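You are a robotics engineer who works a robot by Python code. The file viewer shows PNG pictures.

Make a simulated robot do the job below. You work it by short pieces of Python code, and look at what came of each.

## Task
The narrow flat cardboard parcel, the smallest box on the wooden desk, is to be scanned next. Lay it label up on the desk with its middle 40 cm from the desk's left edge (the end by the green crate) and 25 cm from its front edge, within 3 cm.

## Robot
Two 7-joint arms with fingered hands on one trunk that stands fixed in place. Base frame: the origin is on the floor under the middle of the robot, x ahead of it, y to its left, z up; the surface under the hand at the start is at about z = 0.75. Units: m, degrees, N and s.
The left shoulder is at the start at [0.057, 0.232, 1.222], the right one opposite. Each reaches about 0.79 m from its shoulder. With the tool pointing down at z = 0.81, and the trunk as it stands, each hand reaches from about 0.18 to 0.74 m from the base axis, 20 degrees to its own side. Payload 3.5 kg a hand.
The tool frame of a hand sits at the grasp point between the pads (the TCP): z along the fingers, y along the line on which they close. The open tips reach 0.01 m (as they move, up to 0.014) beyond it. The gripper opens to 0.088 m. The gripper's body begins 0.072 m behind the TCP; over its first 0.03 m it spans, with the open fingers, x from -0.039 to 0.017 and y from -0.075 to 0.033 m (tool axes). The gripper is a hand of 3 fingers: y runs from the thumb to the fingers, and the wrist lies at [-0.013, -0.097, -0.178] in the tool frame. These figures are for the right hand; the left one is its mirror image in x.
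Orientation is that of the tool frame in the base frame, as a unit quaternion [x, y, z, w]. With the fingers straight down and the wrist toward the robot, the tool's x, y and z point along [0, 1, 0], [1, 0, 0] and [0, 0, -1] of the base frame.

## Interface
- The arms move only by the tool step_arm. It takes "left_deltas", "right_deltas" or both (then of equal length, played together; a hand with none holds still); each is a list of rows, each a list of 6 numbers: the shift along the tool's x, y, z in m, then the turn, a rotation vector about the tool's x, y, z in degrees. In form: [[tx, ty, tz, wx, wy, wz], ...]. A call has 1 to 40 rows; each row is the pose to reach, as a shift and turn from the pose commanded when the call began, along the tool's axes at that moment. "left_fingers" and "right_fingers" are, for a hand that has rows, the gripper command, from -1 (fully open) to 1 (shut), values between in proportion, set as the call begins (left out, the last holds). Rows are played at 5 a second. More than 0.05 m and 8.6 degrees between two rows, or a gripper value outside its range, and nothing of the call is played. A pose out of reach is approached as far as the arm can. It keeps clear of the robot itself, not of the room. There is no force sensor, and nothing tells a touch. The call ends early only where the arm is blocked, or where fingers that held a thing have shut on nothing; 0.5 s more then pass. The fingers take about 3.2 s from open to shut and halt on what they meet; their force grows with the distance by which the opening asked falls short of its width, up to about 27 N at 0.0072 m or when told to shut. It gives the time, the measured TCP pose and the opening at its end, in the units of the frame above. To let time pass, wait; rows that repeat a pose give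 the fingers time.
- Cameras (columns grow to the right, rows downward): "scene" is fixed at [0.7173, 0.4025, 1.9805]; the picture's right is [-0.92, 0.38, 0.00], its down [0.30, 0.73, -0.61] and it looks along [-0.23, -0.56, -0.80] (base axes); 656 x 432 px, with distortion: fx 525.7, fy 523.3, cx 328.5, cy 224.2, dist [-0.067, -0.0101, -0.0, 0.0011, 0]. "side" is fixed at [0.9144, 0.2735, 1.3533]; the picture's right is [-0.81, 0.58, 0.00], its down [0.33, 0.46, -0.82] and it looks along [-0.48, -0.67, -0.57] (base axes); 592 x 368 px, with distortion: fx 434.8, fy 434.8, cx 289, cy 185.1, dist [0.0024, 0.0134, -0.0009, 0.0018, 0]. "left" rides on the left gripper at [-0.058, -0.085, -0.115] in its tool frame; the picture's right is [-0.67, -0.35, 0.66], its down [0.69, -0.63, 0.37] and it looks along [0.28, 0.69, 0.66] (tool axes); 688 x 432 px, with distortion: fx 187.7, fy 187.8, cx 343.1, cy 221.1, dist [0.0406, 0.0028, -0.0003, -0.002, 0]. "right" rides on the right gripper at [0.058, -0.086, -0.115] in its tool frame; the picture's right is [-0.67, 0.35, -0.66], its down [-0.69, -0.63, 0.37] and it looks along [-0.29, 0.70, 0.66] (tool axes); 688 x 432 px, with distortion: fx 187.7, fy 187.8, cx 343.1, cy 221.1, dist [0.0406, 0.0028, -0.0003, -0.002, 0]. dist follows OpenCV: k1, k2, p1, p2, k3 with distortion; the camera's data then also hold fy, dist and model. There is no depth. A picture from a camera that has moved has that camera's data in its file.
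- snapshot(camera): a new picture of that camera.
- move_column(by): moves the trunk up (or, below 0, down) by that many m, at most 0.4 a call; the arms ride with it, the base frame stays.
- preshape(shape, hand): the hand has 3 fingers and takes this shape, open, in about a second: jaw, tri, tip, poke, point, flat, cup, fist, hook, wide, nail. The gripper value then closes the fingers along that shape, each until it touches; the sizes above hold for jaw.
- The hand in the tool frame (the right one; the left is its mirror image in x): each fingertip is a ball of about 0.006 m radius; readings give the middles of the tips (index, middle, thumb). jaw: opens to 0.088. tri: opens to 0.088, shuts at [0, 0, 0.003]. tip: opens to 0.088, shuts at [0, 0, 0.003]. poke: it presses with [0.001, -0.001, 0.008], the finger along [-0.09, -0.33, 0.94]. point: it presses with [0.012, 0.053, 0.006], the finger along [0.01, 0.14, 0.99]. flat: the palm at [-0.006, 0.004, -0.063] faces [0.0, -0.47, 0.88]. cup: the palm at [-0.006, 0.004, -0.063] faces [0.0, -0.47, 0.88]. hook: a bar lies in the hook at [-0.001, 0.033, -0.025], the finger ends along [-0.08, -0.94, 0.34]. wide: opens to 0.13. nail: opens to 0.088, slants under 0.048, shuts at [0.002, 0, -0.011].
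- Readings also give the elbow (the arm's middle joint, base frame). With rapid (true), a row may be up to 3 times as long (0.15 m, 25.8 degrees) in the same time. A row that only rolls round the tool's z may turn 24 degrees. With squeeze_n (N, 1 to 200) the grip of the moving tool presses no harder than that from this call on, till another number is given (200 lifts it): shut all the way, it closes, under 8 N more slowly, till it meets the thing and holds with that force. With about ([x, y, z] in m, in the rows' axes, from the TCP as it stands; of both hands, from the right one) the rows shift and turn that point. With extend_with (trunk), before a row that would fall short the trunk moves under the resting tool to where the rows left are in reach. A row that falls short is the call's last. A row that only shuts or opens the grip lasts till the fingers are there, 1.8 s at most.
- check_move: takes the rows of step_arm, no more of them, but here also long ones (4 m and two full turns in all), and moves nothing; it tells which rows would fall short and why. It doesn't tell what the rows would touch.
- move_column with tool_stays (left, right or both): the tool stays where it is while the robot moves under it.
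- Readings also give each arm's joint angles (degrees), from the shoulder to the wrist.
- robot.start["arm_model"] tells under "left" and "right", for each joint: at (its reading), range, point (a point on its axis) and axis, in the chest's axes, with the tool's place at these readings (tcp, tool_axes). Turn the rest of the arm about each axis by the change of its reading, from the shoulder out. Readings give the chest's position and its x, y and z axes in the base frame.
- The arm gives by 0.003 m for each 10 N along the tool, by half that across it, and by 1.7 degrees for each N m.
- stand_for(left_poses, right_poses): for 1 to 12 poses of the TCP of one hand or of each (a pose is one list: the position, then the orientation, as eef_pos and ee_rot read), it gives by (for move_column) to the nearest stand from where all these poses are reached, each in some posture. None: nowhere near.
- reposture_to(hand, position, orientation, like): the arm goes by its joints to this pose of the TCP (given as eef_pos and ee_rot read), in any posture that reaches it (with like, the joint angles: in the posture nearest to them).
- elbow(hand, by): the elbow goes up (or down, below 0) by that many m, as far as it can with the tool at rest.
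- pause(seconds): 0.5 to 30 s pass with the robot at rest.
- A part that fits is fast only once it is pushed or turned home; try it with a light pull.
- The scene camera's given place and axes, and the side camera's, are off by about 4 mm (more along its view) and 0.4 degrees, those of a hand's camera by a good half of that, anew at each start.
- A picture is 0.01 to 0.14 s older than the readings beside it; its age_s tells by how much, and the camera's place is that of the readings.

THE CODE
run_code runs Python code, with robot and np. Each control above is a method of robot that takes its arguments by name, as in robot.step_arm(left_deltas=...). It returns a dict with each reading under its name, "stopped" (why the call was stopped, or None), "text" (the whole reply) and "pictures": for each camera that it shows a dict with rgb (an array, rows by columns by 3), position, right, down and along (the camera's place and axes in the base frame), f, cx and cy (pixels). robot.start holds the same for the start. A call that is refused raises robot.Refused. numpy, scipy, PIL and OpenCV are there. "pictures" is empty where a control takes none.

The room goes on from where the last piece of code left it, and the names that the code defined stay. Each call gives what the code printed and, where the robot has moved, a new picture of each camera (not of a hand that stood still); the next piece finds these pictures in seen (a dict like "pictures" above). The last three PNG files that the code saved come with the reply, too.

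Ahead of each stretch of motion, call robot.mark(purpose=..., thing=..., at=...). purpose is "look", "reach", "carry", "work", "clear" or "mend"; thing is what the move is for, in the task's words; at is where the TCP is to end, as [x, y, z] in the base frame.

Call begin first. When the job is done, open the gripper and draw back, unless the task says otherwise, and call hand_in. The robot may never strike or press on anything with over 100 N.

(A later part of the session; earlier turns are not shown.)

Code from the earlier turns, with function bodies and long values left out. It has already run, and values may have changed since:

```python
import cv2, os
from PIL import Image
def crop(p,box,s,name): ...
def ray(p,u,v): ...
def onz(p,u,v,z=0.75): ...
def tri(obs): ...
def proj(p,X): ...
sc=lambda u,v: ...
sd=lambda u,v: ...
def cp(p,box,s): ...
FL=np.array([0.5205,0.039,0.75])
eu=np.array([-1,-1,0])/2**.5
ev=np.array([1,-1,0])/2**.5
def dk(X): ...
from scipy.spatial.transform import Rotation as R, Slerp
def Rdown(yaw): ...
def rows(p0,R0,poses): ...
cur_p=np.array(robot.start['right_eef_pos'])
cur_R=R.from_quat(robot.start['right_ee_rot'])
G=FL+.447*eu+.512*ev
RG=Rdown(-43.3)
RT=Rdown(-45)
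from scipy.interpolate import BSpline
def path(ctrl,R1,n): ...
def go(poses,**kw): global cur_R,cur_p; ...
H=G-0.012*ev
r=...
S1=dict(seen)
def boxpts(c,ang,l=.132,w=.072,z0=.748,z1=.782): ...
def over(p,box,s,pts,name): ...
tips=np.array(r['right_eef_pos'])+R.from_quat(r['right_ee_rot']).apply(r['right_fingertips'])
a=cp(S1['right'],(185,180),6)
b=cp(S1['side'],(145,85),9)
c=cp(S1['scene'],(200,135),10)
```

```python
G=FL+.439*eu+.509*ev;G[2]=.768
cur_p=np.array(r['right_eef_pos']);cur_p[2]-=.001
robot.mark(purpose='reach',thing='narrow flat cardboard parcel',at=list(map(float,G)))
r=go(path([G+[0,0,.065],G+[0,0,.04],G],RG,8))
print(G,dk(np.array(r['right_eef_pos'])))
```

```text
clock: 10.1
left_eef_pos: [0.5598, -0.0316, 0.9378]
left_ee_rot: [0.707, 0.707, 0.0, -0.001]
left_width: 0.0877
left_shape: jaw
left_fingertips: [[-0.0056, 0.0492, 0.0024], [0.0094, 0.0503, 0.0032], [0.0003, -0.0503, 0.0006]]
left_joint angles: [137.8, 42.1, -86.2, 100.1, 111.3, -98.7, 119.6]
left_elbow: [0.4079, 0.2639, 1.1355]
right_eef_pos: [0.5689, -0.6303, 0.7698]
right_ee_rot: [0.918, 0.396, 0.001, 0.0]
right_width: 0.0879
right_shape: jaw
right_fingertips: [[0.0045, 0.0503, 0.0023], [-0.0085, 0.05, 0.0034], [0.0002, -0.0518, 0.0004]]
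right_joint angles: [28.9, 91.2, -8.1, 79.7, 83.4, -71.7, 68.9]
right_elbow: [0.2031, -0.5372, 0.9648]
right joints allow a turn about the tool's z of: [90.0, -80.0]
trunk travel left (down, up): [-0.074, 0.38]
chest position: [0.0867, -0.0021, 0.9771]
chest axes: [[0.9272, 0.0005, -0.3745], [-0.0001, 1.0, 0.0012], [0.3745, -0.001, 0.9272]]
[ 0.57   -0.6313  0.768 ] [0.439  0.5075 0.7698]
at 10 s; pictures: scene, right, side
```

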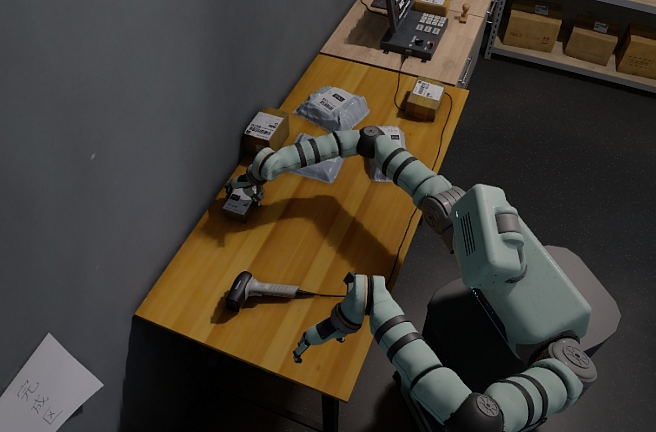

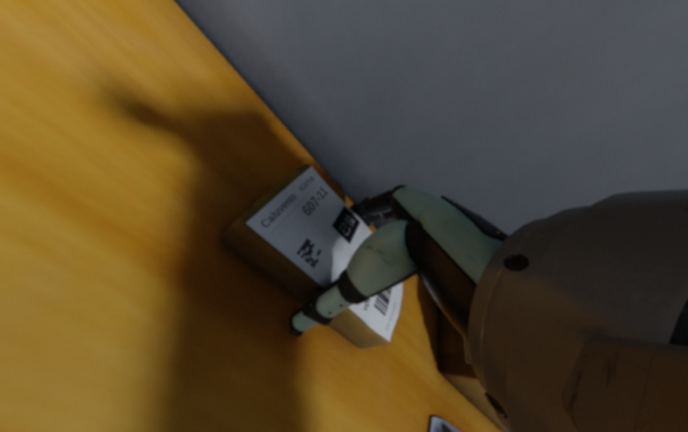

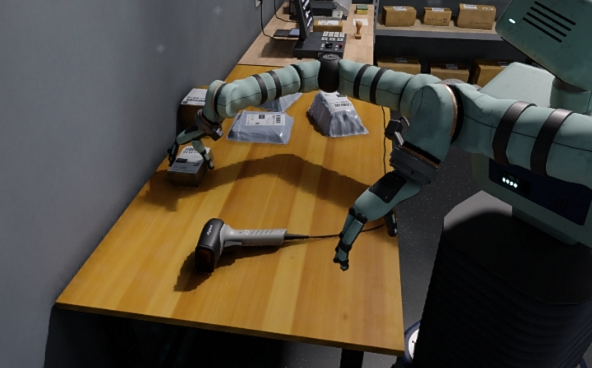

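```python
S2=dict(seen)
r=go([(cur_p,cur_R)],right_fingers=1,squeeze_n=15)
Tp=FL+.398*eu+.25*ev;Tp[2]=.768
pp=path([G+[0,0,.05],G+[0,0,.06]-.04*ev,Tp+[0,0,.06]+.04*ev,Tp+[0,0,.05],Tp],RT,20)
print(robot.check_move(right_deltas=rows(cur_p,cur_R,pp))['text'])
```

```text
clock: 11.6
left_eef_pos: [0.5593, -0.0326, 0.9388]
left_ee_rot: [0.707, 0.707, 0.0, -0.001]
left_width: 0.0877
left_shape: jaw
left_fingertips: [[-0.0056, 0.0492, 0.0024], [0.0094, 0.0503, 0.0032], [0.0003, -0.0503, 0.0006]]
left_joint angles: [137.8, 42.1, -86.2, 100.1, 111.3, -98.7, 119.6]
left_elbow: [0.4079, 0.2639, 1.1355]
right_eef_pos: [0.5691, -0.6302, 0.7697]
right_ee_rot: [0.919, 0.395, 0.003, 0.001]
right_width: 0.0766
right_shape: jaw
right_fingertips: [[0.0049, 0.0468, 0.003], [-0.0083, 0.0409, 0.0023], [-0.0005, -0.0465, 0.0014]]
right_joint angles: [28.9, 91.2, -8.0, 79.8, 83.2, -71.6, 69.0]
right_elbow: [0.2031, -0.5372, 0.9648]
right joints allow a turn about the tool's z of: [90.0, -80.0]
trunk travel left (down, up): [-0.074, 0.38]
chest position: [0.0866, -0.0021, 0.9771]
chest axes: [[0.9272, 0.0005, -0.3745], [0.0, 1.0, 0.0012], [0.3745, -0.0011, 0.9272]]
every row is in reach
right fingertips at the last pose, as now bent (base frame): [[0.452, -0.449, 0.764], [0.438, -0.454, 0.764], [0.383, -0.386, 0.765]]
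at 12 s; pictures: scene, right, side
```

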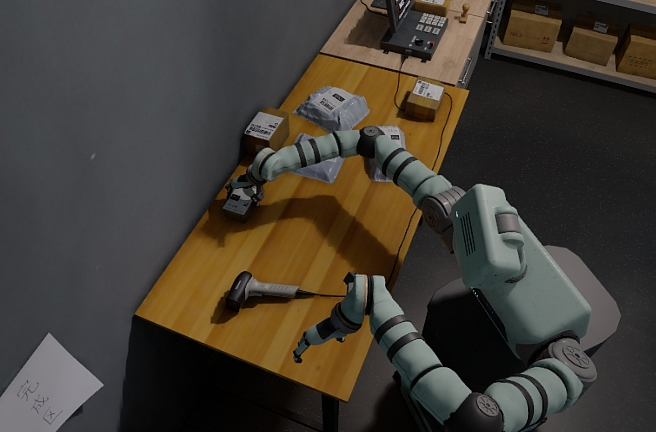

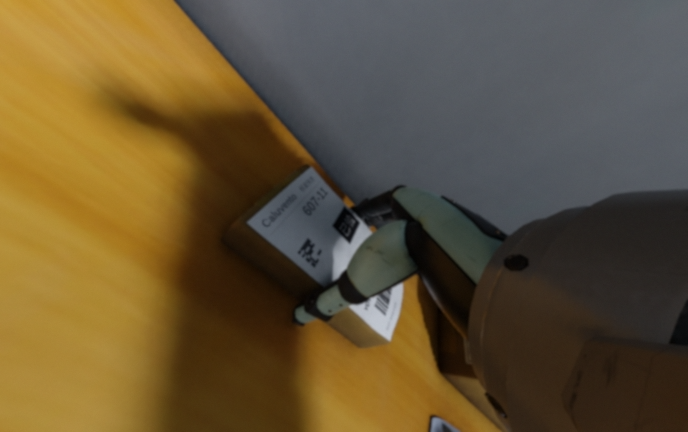

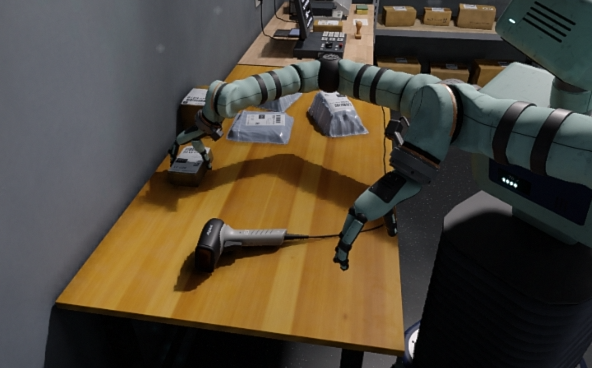

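```python
S3=dict(seen)
robot.mark(purpose='carry',thing='narrow flat cardboard parcel',at=list(map(float,Tp)))
r=go(path([G+[0,0,.04],G+[0,0,.05]-.04*ev,Tp+[0,0,.055]+.05*ev,Tp+[0,0,.05],Tp+[0,0,.025]],RT,17))
print(dk(np.array(r['right_eef_pos'])))
```

```text
clock: 13.4
left_eef_pos: [0.5592, -0.0329, 0.9389]
left_ee_rot: [0.707, 0.707, 0.0, -0.001]
left_width: 0.0877
left_shape: jaw
left_fingertips: [[-0.0056, 0.0492, 0.0024], [0.0094, 0.0503, 0.0032], [0.0003, -0.0503, 0.0006]]
left_joint angles: [137.4, 42.1, -86.3, 100.1, 111.1, -98.4, 119.6]
left_elbow: [0.4048, 0.2641, 1.134]
right_eef_pos: [0.5174, -0.5618, 0.8184]
right_ee_rot: [0.92, 0.392, 0.002, 0.001]
right_width: 0.0611
right_shape: jaw
right_fingertips: [[0.0055, 0.0381, 0.0041], [-0.0086, 0.0283, 0.0033], [-0.0006, -0.037, 0.0027]]
right_joint angles: [-5.6, 94.9, 28.9, 102.4, 87.2, -84.5, 87.0]
right_elbow: [0.1471, -0.5398, 0.9927]
right joints allow a turn about the tool's z of: [100.0, -120.0]
trunk travel left (down, up): [-0.075, 0.38]
chest position: [0.0842, -0.0019, 0.9776]
chest axes: [[0.9282, 0.0008, -0.372], [-0.0001, 1.0, 0.0017], [0.372, -0.0015, 0.9282]]
stopped in row 8 (right hand): the held thing left the tool; the commanded pose is now the measured one
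[0.427  0.4226 0.8184]
at 13 s; pictures: scene, right, side
```

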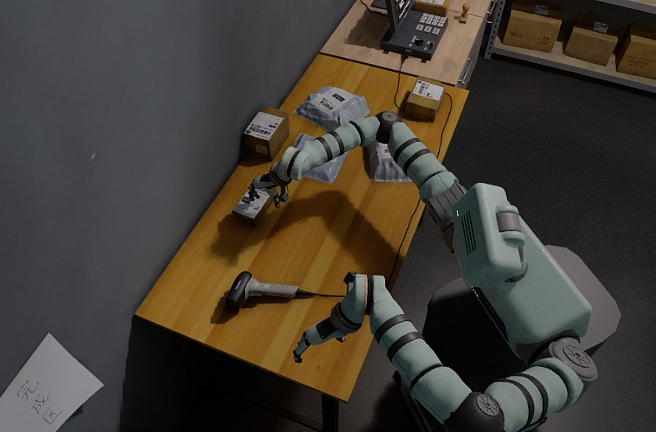

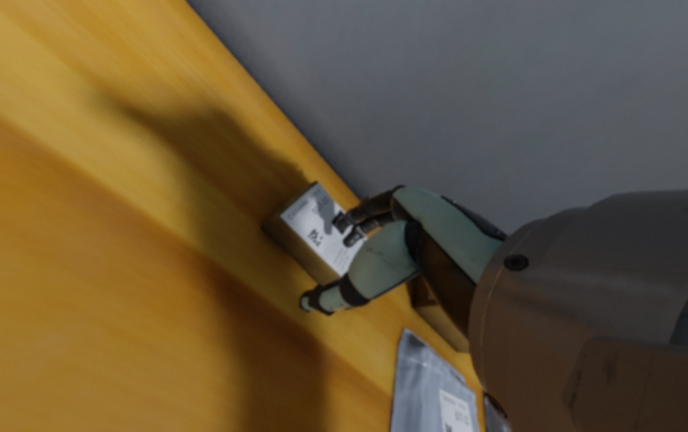

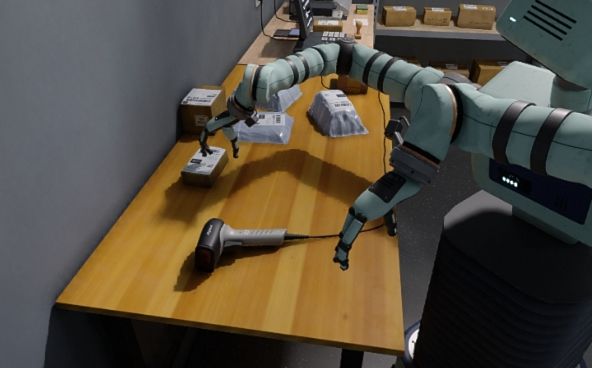

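```python
S4={}
for k in ('right','side','scene'):
    s=robot.snapshot(camera=k);S4[k]=s['pictures'][k]
print(s['text'])
def cr(p,box,s,g=0.7):
    im=Image.fromarray((255*(p['rgb']/255.)**g).astype(np.uint8)).crop(box); return np.array(im.resize((im.width*s,im.height*s),Image.BICUBIC))
Image.fromarray(np.hstack([cr(S['right'],(270,180,400,355),5) for S in (S2,S3)])).save('a.png')
Image.fromarray(np.hstack([cr(S3['side'],(160,115,225,195),10),cr(S4['side'],(175,110,250,190),10)])).save('b.png')
Image.fromarray(cr(S4['right'],(250,170,400,325),7)).save('c.png')
p1=np.array([0.557,-0.6313,0.8632])
def intool(o,p,Rr,x=0):
    o,d=ray(*o);o=Rr.inv().apply(o-p);d=Rr.inv().apply(d);return o+d*(x-o[0])/d[0]
for q in [(597,428),(572,372),(525,288),(455,175),(228,415),(222,365),(212,275),(262,185)]: print(q,intool(b(*q),p1,RG))
```

```text
taken
(597, 428) [ 0.     -0.0509  0.0015]
(572, 372) [ 0.     -0.0458 -0.0148]
(525, 288) [ 0.     -0.0357 -0.0386]
(455, 175) [ 0.     -0.0206 -0.0697]
(228, 415) [0.     0.0526 0.0047]
(222, 365) [ 0.      0.0518 -0.0104]
(212, 275) [ 0.      0.0503 -0.037 ]
(262, 185) [ 0.      0.0323 -0.0638]
at 15 s; pictures: a.png, b.png, c.png
```

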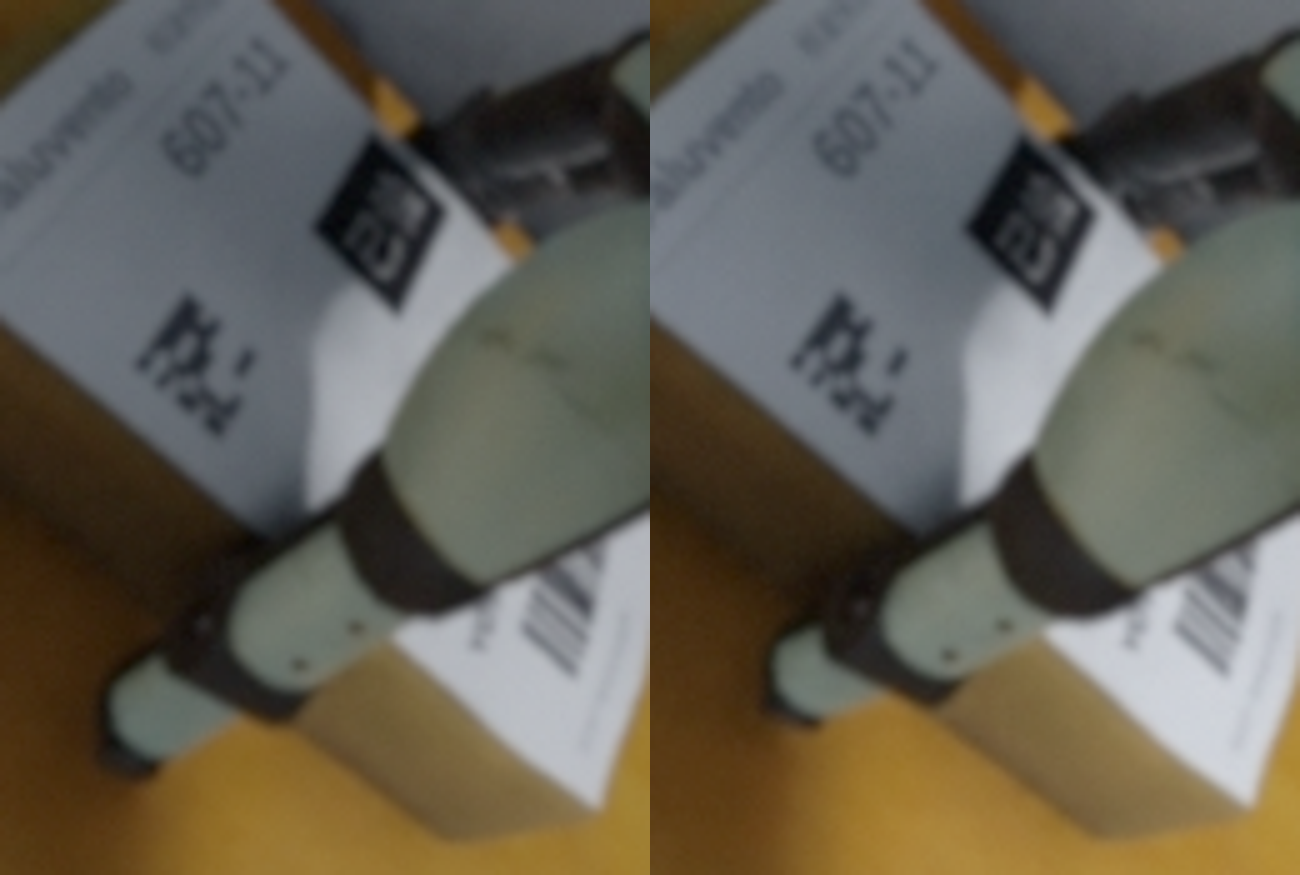

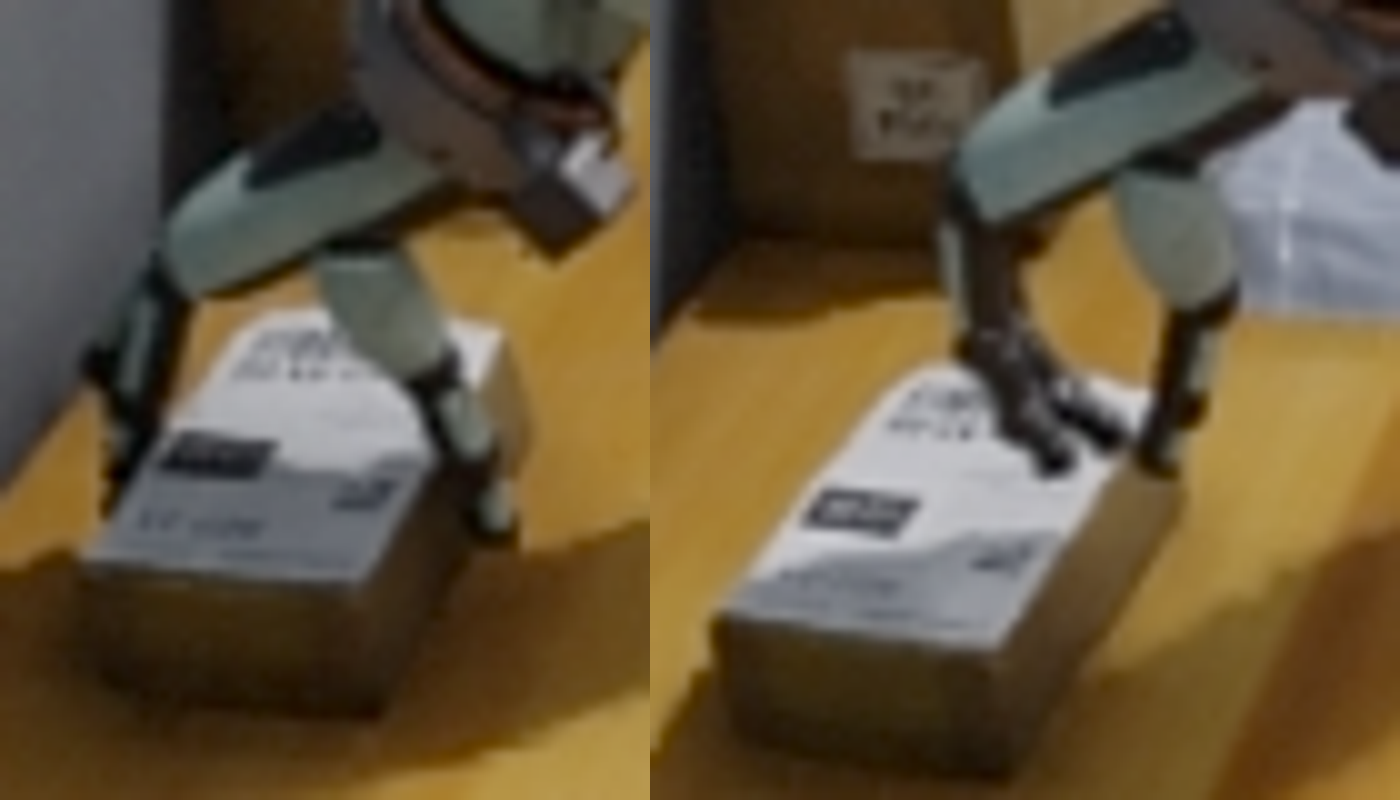

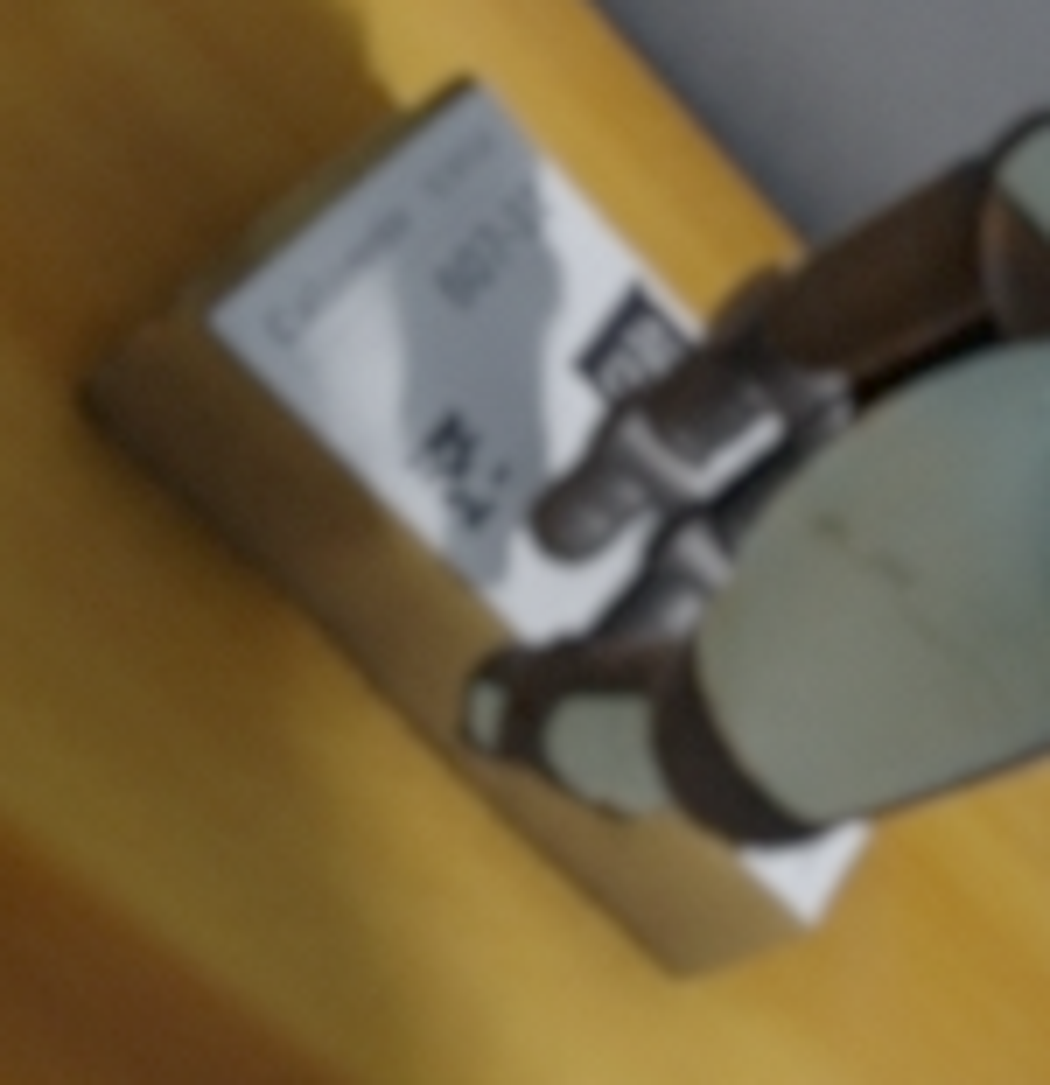

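```python
a2=cp(S2['right'],(270,180),5);a4=cp(S4['right'],(250,170),7);b4=cp(S4['side'],(175,110),10)
for n,o in [('black left',[a(550,397),a2(314,227)]),('black bottom',[a(628,470),a2(398,316)]),('black top',[a(628,303),a2(378,133)]),('qr',[a(410,520),a2(198,365)]),('label near front',[a(133,423),(S2['right'],246,222)]),('label near back',[a(470,145),(S2['right'],311,167)])]:
    X,e=tri(o);print(n,dk(X),e)
for z in (.786,.79):
    print(z,[dk(onz(*a4(*q),z))[:2] for q in [(185,300),(210,320),(520,640),(810,925),(465,72),(478,82),(700,335)]])
    print('  side now',[dk(onz(*b4(q[0]-650,q[1]),z))[:2] for q in [(1000,650),(716,613),(1160,385)]])
    print('  side before',[dk(onz(*b(*q),z))[:2] for q in [(463,795),(207,776),(590,568)]])
    print('  S2 far front',dk(onz(*a2(598,808),z)),dk(onz(S2['right'],246,222,z)),dk(onz(S2['right'],311,167,z)))
print('bottom',[dk(onz(*a4(*q),.75))[:2] for q in [(80,392),(680,980)]], dk(onz(*a2(450,842),.75)))
print(S4['right']['position'])
```

```text
black left [0.4157 0.5148 0.7878] [0.0002, 0.0002]
black bottom [0.4349 0.514  0.7881] [0.0, 0.0]
black top [0.4152 0.539  0.7892] [0.0007, 0.0007]
qr [0.412  0.4828 0.79  ] [0.0004, 0.0004]
label near front [0.3753 0.4702 0.7915] [0.0003, 0.0003]
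label near back [0.3743 0.5424 0.7874] [0.0006, 0.0006]
0.786 [array([0.3712, 0.4387]), array([0.375, 0.439]), array([0.4344, 0.4351]), array([0.4984, 0.4332]), array([0.3756, 0.5083]), array([0.3782, 0.509 ]), array([0.4357, 0.5064])]
  side now [array([0.3791, 0.4378]), array([0.3838, 0.5104]), array([0.5076, 0.4354])]
  side before [array([0.3809, 0.4721]), array([0.3788, 0.5429]), array([0.5031, 0.476 ])]
  S2 far front [0.5   0.477 0.786] [0.3752 0.473  0.786 ] [0.3749 0.544  0.786 ]
0.79 [array([0.3712, 0.436 ]), array([0.3749, 0.4363]), array([0.4327, 0.4325]), array([0.4949, 0.4306]), array([0.3755, 0.5037]), array([0.378 , 0.5043]), array([0.4339, 0.5018])]
  side now [array([0.3733, 0.4355]), array([0.3779, 0.5076]), array([0.5009, 0.4331])]
  side before [array([0.3751, 0.4695]), array([0.373 , 0.5399]), array([0.4964, 0.4734])]
  S2 far front [0.4953 0.4748 0.79  ] [0.3755 0.471  0.79  ] [0.3752 0.5391 0.79  ]
bottom [array([0.3706, 0.4396]), array([0.5062, 0.4315])] [0.5083 0.4743 0.75  ]
[ 0.4978 -0.4625  0.9327]
at 15 s; pictures: none, as the robot has not moved
```

```python
cur_p=np.array(r['right_eef_pos']);cur_R=R.from_quat(r['right_ee_rot'])
G2=FL+.439*eu+.4705*ev;G2[2]=.7785;RG2=Rdown(-47.7)
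robot.mark(purpose='mend',thing='narrow flat cardboard parcel',at=list(map(float,G2)))
top=G2.copy();top[2]=cur_p[2]
n=21;sl=Slerp([0,1],R.concatenate([cur_R,RG2]));ez=lambda t:(1-np.cos(np.pi*np.clip(t,0,1)))/2
pp=[(cur_p+(top-cur_p)*ez(i/15)+(G2-top)*ez((i-13)/8),sl(ez(i/15))) for i in range(1,n+1)]
r=go(pp,right_fingers=-1)
print(dk(np.array(r['right_eef_pos'])))
```

```text
clock: 21.9
left_eef_pos: [0.5595, -0.0329, 0.9386]
left_ee_rot: [0.707, 0.707, 0.001, -0.002]
left_width: 0.0877
left_shape: jaw
left_fingertips: [[-0.0056, 0.0492, 0.0024], [0.0094, 0.0503, 0.0032], [0.0003, -0.0503, 0.0006]]
left_joint angles: [137.5, 42.1, -86.3, 100.2, 111.1, -98.5, 119.6]
left_elbow: [0.4048, 0.2641, 1.134]
right_eef_pos: [0.5436, -0.6049, 0.7782]
right_ee_rot: [0.932, 0.361, 0.001, 0.0]
right_width: 0.0825
right_shape: jaw
right_fingertips: [[0.0045, 0.0501, 0.0026], [-0.0092, 0.0509, 0.0029], [0.0, -0.0504, 0.0008]]
right_joint angles: [-14.0, 118.6, 7.5, 88.4, 91.6, -48.4, 84.2]
right_elbow: [0.2055, -0.5064, 1.0796]
right joints allow a turn about the tool's z of: [80.0, -110.0]
trunk travel left (down, up): [-0.075, 0.38]
chest position: [0.0847, -0.002, 0.9774]
chest axes: [[0.9279, 0.0007, -0.3727], [0.0, 1.0, 0.0019], [0.3727, -0.0017, 0.9279]]
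[0.439  0.4716 0.7782]
at 22 s; pictures: scene, right, side
```

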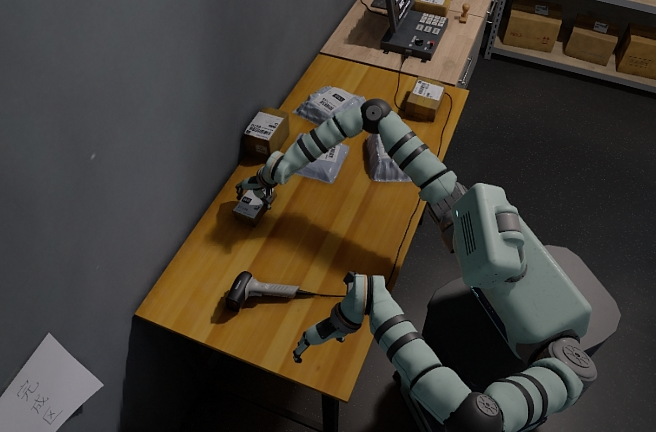

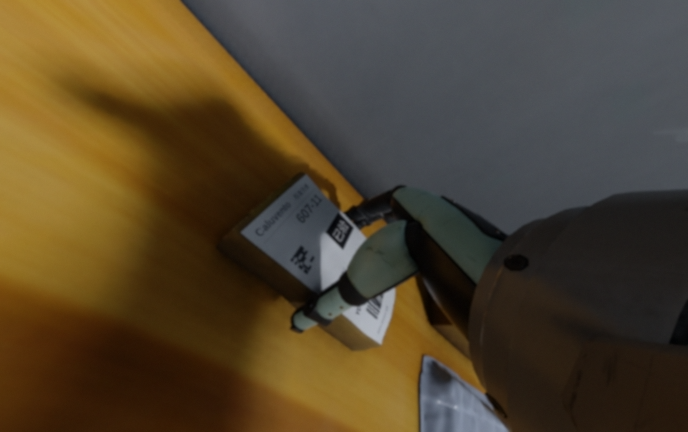

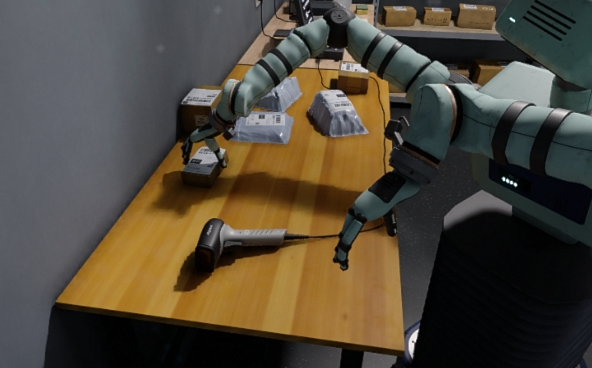

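```python
S5=dict(seen)
r=go([(cur_p,cur_R)],right_fingers=1,squeeze_n=25)
S6={k:robot.snapshot(camera=k)['pictures'][k] for k in ('right','side')}
Image.fromarray(np.hstack([cr(S['right'],(270,180,400,355),5) for S in (S5,S6)])).save('a.png')
Image.fromarray(np.hstack([cr(S['side'],(175,110,240,190),10) for S in (S5,S6)])).save('b.png')
```

```text
clock: 23.3
left_eef_pos: [0.5595, -0.0328, 0.9386]
left_ee_rot: [0.707, 0.707, 0.001, -0.002]
left_width: 0.0877
left_shape: jaw
left_fingertips: [[-0.0056, 0.0492, 0.0024], [0.0094, 0.0503, 0.0032], [0.0003, -0.0503, 0.0006]]
left_joint angles: [137.5, 42.1, -86.3, 100.2, 111.1, -98.5, 119.6]
left_elbow: [0.4048, 0.2641, 1.134]
right_eef_pos: [0.5438, -0.6049, 0.7783]
right_ee_rot: [0.932, 0.361, 0.001, 0.001]
right_width: 0.0738
right_shape: jaw
right_fingertips: [[0.0045, 0.0431, 0.004], [-0.0082, 0.042, 0.0027], [-0.0003, -0.0392, 0.0026]]
right_joint angles: [-14.0, 118.5, 7.5, 88.5, 91.4, -48.4, 84.3]
right_elbow: [0.2055, -0.5064, 1.0796]
right joints allow a turn about the tool's z of: [80.0, -110.0]
trunk travel left (down, up): [-0.075, 0.38]
chest position: [0.0847, -0.0019, 0.9775]
chest axes: [[0.928, 0.0007, -0.3727], [0.0, 1.0, 0.0017], [0.3727, -0.0016, 0.928]]
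at 23 s; pictures: scene, right, side, a.png, b.png
```

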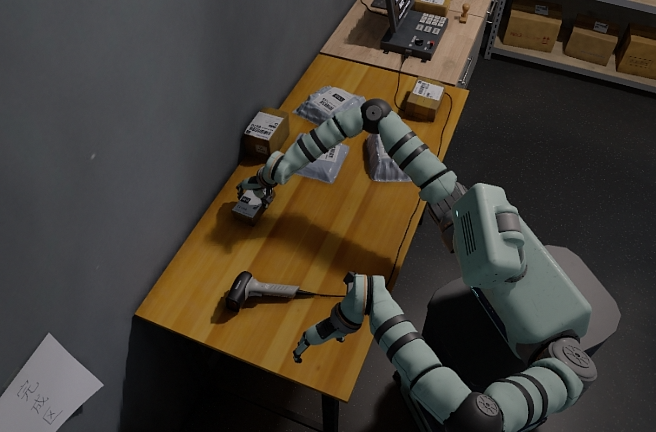

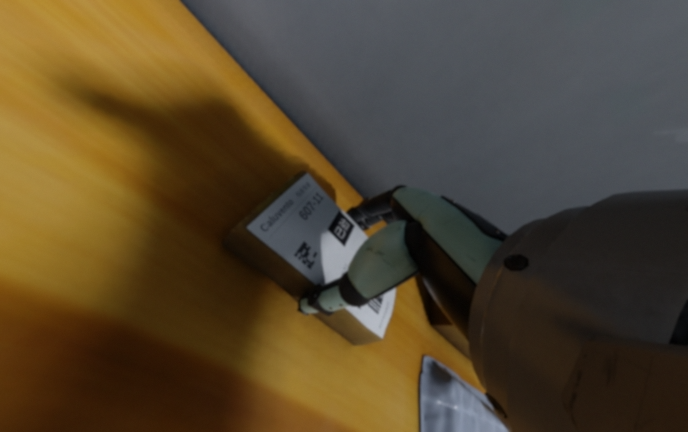

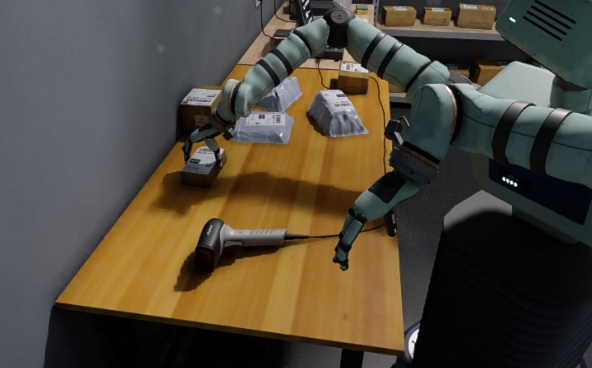

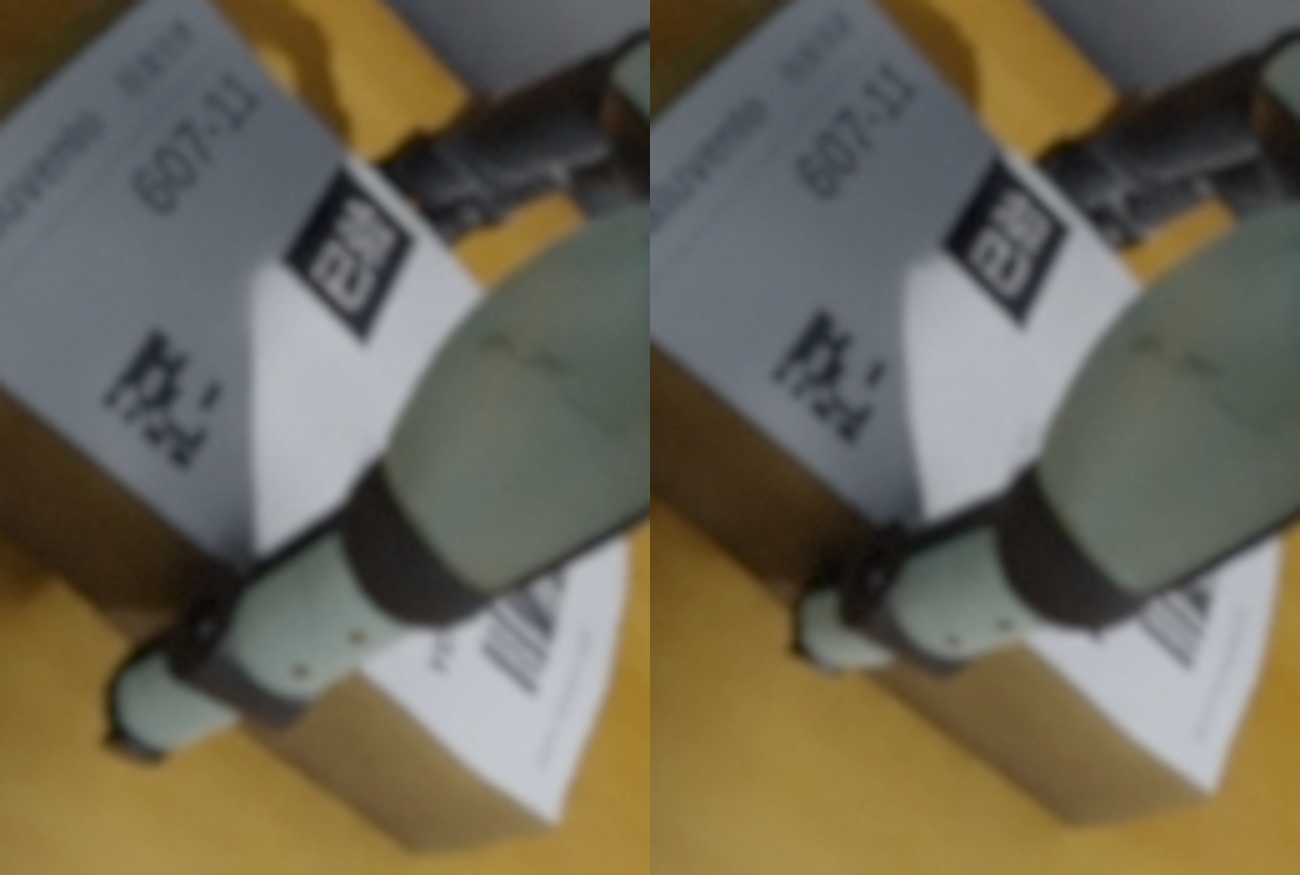

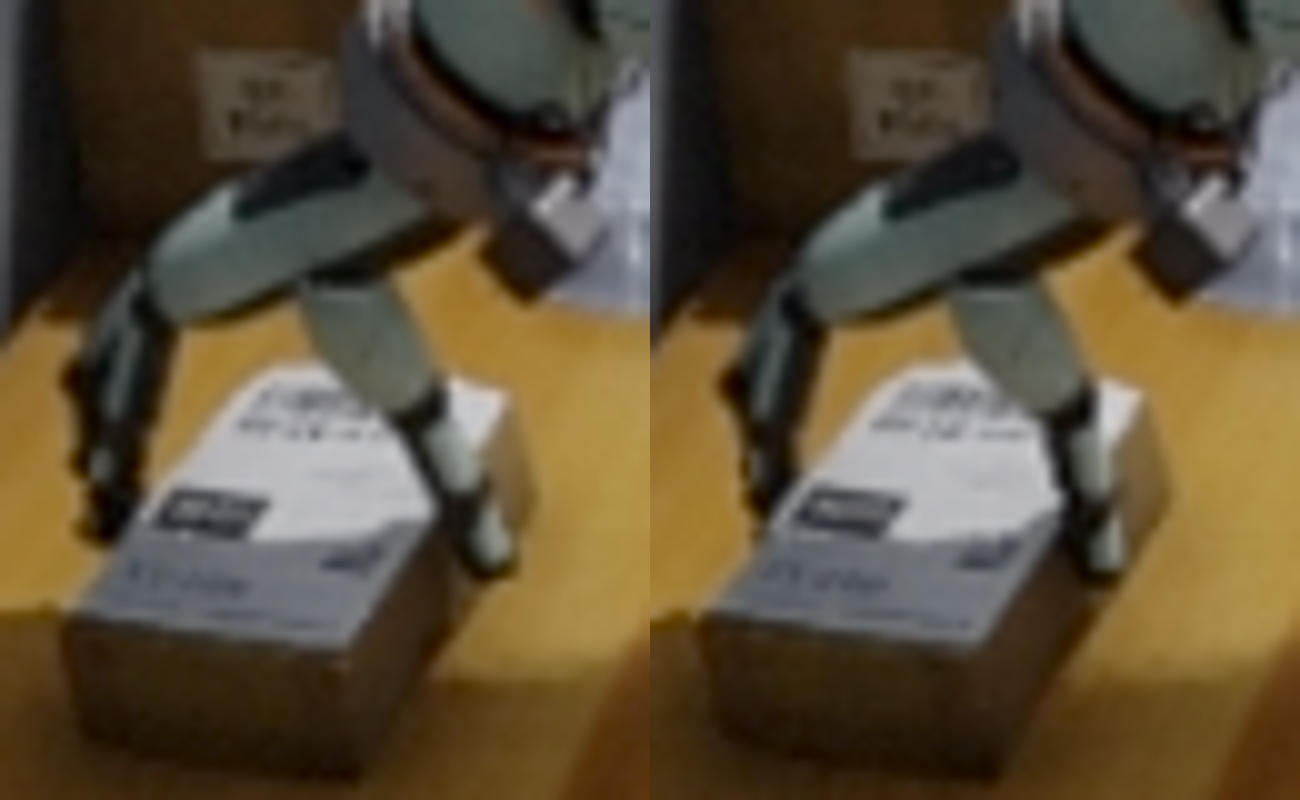

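```python
Tp=FL+.398*eu+.248*ev;Tp[2]=G2[2]
robot.mark(purpose='carry',thing='narrow flat cardboard parcel',at=list(map(float,Tp)))
r=go(path([G2+[0,0,.015],G2+[0,0,.018]-.012*ev],RG2,5))
S7={k:robot.snapshot(camera=k)['pictures'][k] for k in ('right','side')}
Image.fromarray(np.hstack([cr(S['right'],(210,160,410,355),3) for S in (S6,S7)])).save('a.png')
Image.fromarray(np.hstack([cr(S['side'],(175,110,240,195),10) for S in (S6,S7)])).save('b.png')
print(robot.check_move(right_deltas=rows(cur_p,cur_R,path([Tp+[0,0,.022]+.05*ev,Tp+[0,0,.02],Tp],RT,16)))['text'])
```

```text
clock: 24.8
left_eef_pos: [0.5596, -0.0328, 0.9386]
left_ee_rot: [0.707, 0.707, 0.001, -0.002]
left_width: 0.0877
left_shape: jaw
left_fingertips: [[-0.0056, 0.0492, 0.0024], [0.0094, 0.0503, 0.0032], [0.0003, -0.0503, 0.0006]]
left_joint angles: [137.5, 42.1, -86.3, 100.2, 111.1, -98.5, 119.6]
left_elbow: [0.4048, 0.2641, 1.134]
right_eef_pos: [0.5361, -0.5979, 0.7962]
right_ee_rot: [0.933, 0.361, 0.0, 0.002]
right_width: 0.0736
right_shape: jaw
right_fingertips: [[0.0044, 0.0422, 0.0036], [-0.0094, 0.0421, 0.0038], [0.0, -0.0394, 0.003]]
right_joint angles: [-2.0, 104.3, 13.1, 92.9, 87.5, -69.2, 85.4]
right_elbow: [0.1726, -0.5326, 1.0271]
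right joints allow a turn about the tool's z of: [90.0, -120.0]
trunk travel left (down, up): [-0.075, 0.38]
chest position: [0.0856, -0.0009, 0.9782]
chest axes: [[0.9279, 0.0008, -0.3728], [0.0, 1.0, 0.0019], [0.3728, -0.0018, 0.9279]]
every row is in reach
right fingertips at the last pose, as now bent (base frame): [[0.448, -0.445, 0.774], [0.438, -0.455, 0.774], [0.386, -0.391, 0.775]]
at 25 s; pictures: scene, right, side, a.png, b.png
```

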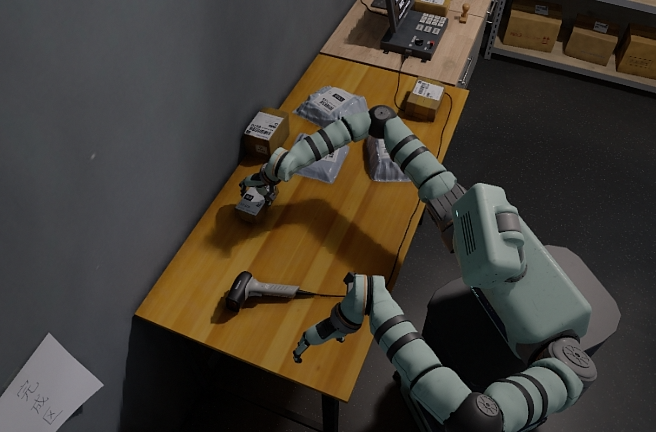

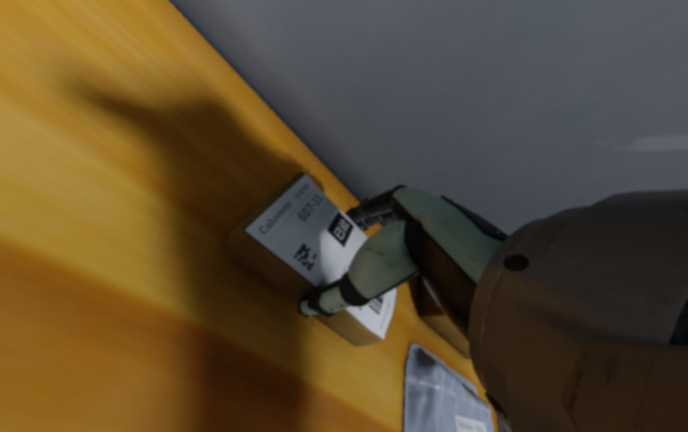

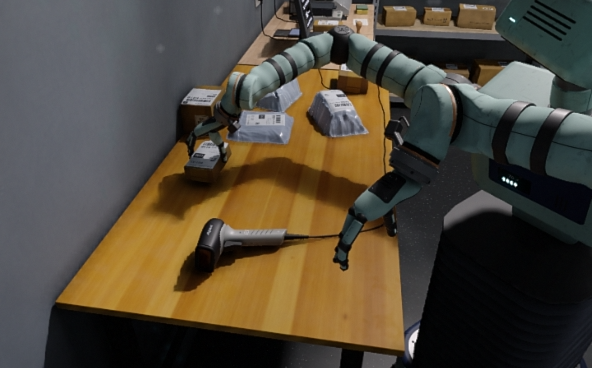

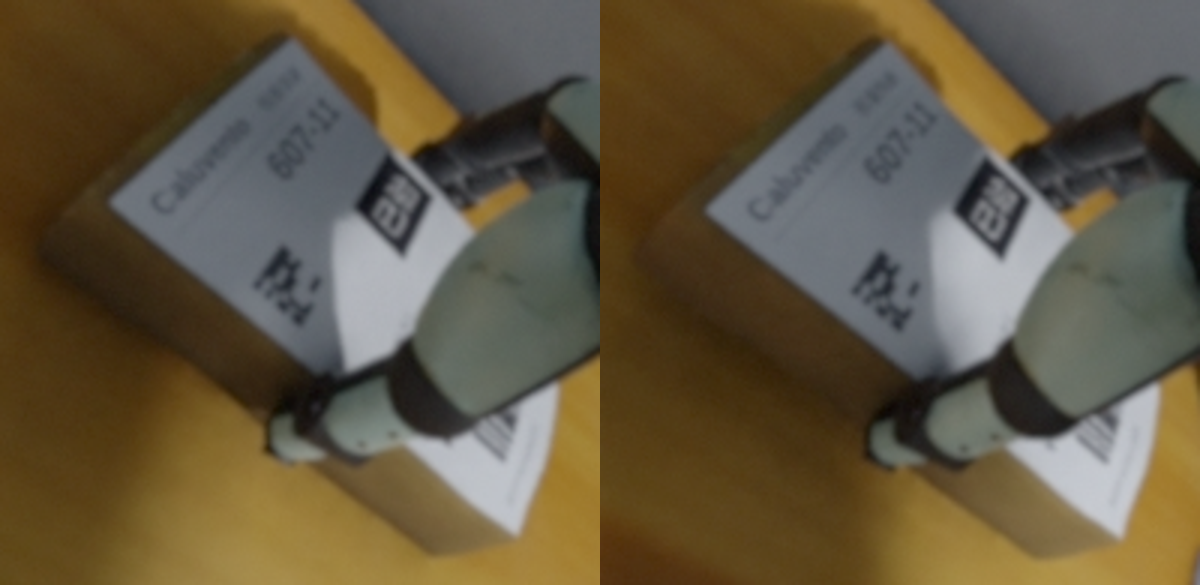

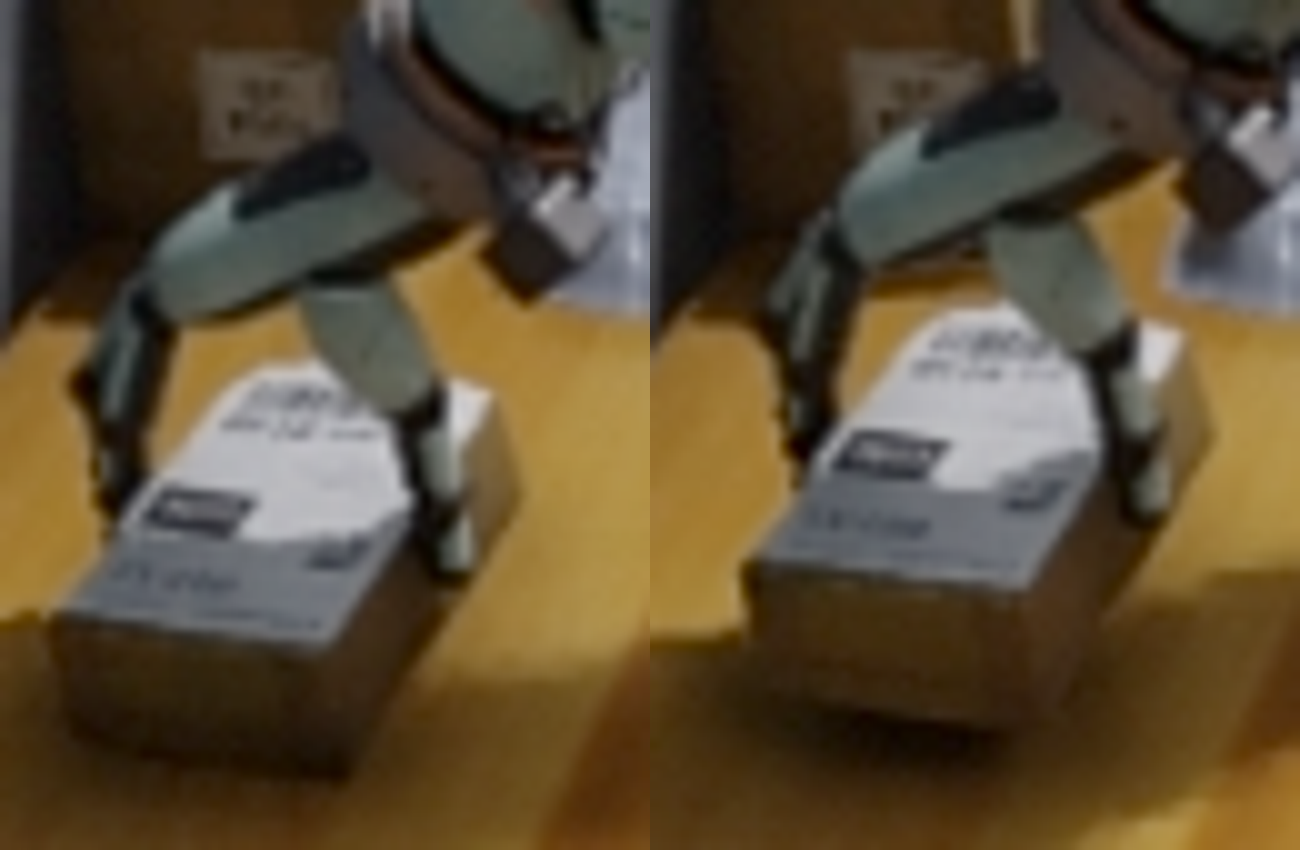

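```python
Tp[2]=G2[2]-.0005
r=go(path([Tp+[0,0,.024]+.05*ev,Tp+[0,0,.022],Tp],RT,18))
print(dk(np.array(r['right_eef_pos'])))
S8={k:robot.snapshot(camera=k)['pictures'][k] for k in ('right','side')}
Image.fromarray(cr(S8['side'],(245,125,340,225),9)).save('b.png')
```

```text
clock: 29.2
left_eef_pos: [0.5594, -0.0327, 0.9388]
left_ee_rot: [0.707, 0.707, 0.0, -0.001]
left_width: 0.0877
left_shape: jaw
left_fingertips: [[-0.0056, 0.0492, 0.0024], [0.0094, 0.0503, 0.0032], [0.0003, -0.0503, 0.0006]]
left_joint angles: [137.4, 42.0, -86.3, 100.1, 111.0, -98.5, 119.6]
left_elbow: [0.4094, 0.263, 1.1342]
right_eef_pos: [0.4142, -0.4188, 0.7778]
right_ee_rot: [0.925, 0.381, -0.001, 0.003]
right_width: 0.0713
right_shape: jaw
right_fingertips: [[0.0044, 0.0422, 0.0036], [-0.0094, 0.0421, 0.0038], [0.0005, -0.0404, 0.0033]]
right_joint angles: [-20.7, 90.5, 37.3, 141.1, 84.9, -105.0, 127.3]
right_elbow: [0.1156, -0.5408, 0.9848]
right joints allow a turn about the tool's z of: [30.0, -150.0]
trunk travel left (down, up): [-0.075, 0.38]
chest position: [0.0854, -0.0004, 0.9788]
chest axes: [[0.9282, 0.0005, -0.372], [0.0, 1.0, 0.0013], [0.372, -0.0012, 0.9282]]
[0.3989 0.2485 0.7778]
at 29 s; pictures: scene, right, side, b.png
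```

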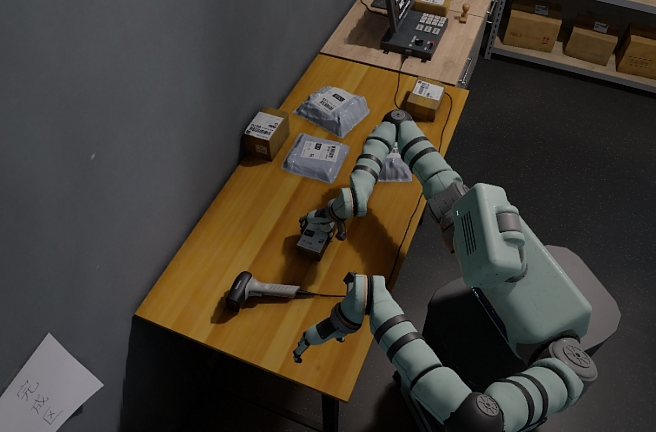

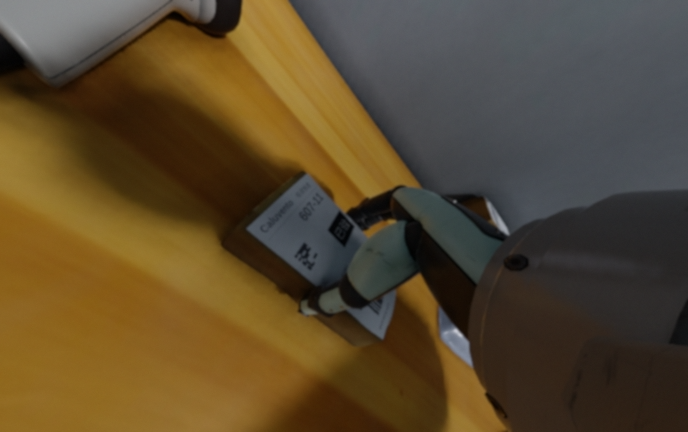

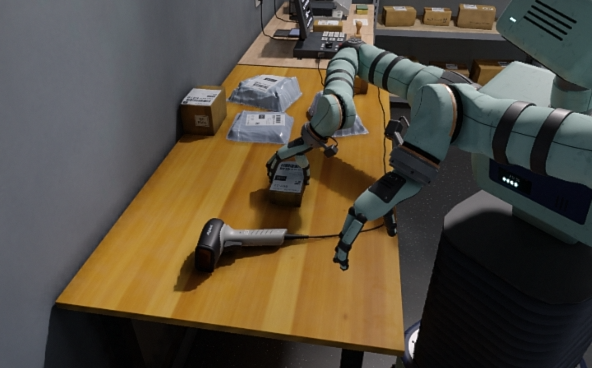

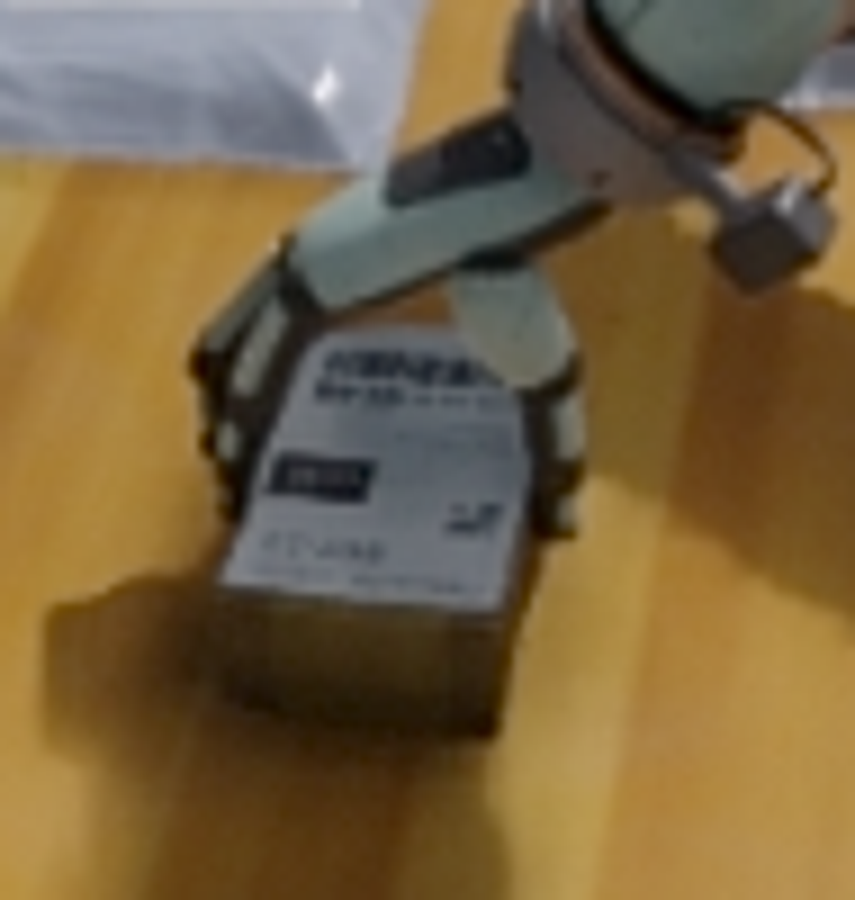

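```python
U=Tp+[0,0,.15]+.015*ev
up=path([Tp+[0,0,.06],U],RT,8)
ck=robot.check_move(right_deltas=rows(cur_p,cur_R,up))['text'];print(ck)
robot.mark(purpose='clear',thing='narrow flat cardboard parcel',at=list(map(float,U)))
r=go([(cur_p,cur_R)],right_fingers=-1)
ft=np.array(r['right_fingertips'])
if 'every row' in ck and ft[0,1]-ft[2,1]>.093: r=go(up)
```

```text
every row is in reach
right fingertips at the last pose, as now bent (base frame): [[0.459, -0.456, 0.924], [0.449, -0.466, 0.924], [0.397, -0.401, 0.925]]
clock: 32.0
left_eef_pos: [0.5595, -0.0328, 0.9386]
left_ee_rot: [0.707, 0.707, 0.001, -0.002]
left_width: 0.0877
left_shape: jaw
left_fingertips: [[-0.0056, 0.0492, 0.0024], [0.0094, 0.0503, 0.0032], [0.0003, -0.0503, 0.0006]]
left_joint angles: [137.4, 42.0, -86.3, 100.1, 111.0, -98.5, 119.6]
left_elbow: [0.4094, 0.263, 1.1342]
right_eef_pos: [0.4148, -0.4183, 0.7766]
right_ee_rot: [0.925, 0.381, -0.001, 0.001]
right_width: 0.0834
right_shape: jaw
right_fingertips: [[0.0048, 0.0503, 0.0019], [-0.0103, 0.0489, 0.0033], [-0.0004, -0.0509, 0.001]]
right_joint angles: [-20.5, 90.8, 37.0, 141.0, 84.8, -104.8, 127.5]
right_elbow: [0.1175, -0.542, 0.9863]
right joints allow a turn about the tool's z of: [30.0, -150.0]
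trunk travel left (down, up): [-0.075, 0.38]
chest position: [0.0856, -0.0006, 0.9787]
chest axes: [[0.9281, 0.0006, -0.3723], [0.0, 1.0, 0.0015], [0.3723, -0.0014, 0.9281]]
clock: 34.0
left_eef_pos: [0.5595, -0.0328, 0.9386]
left_ee_rot: [0.707, 0.707, 0.001, -0.002]
left_width: 0.0877
left_shape: jaw
left_fingertips: [[-0.0056, 0.0492, 0.0024], [0.0094, 0.0503, 0.0032], [0.0003, -0.0503, 0.0006]]
left_joint angles: [137.5, 42.0, -86.3, 100.1, 111.0, -98.5, 119.6]
left_elbow: [0.4094, 0.263, 1.1342]
right_eef_pos: [0.4255, -0.4291, 0.9279]
right_ee_rot: [0.925, 0.381, 0.0, -0.001]
right_width: 0.0834
right_shape: jaw
right_fingertips: [[0.0048, 0.0503, 0.0019], [-0.0104, 0.0499, 0.0025], [-0.0004, -0.0509, 0.001]]
right_joint angles: [-19.0, 95.2, 68.0, 130.2, 121.8, -128.2, 125.2]
right_elbow: [0.1331, -0.5376, 1.019]
right joints allow a turn about the tool's z of: [30.0, -110.0]
trunk travel left (down, up): [-0.075, 0.38]
chest position: [0.0857, -0.0006, 0.9787]
chest axes: [[0.9281, 0.0005, -0.3724], [0.0, 1.0, 0.0015], [0.3724, -0.0014, 0.9281]]
at 34 s; pictures: scene, right, side
```

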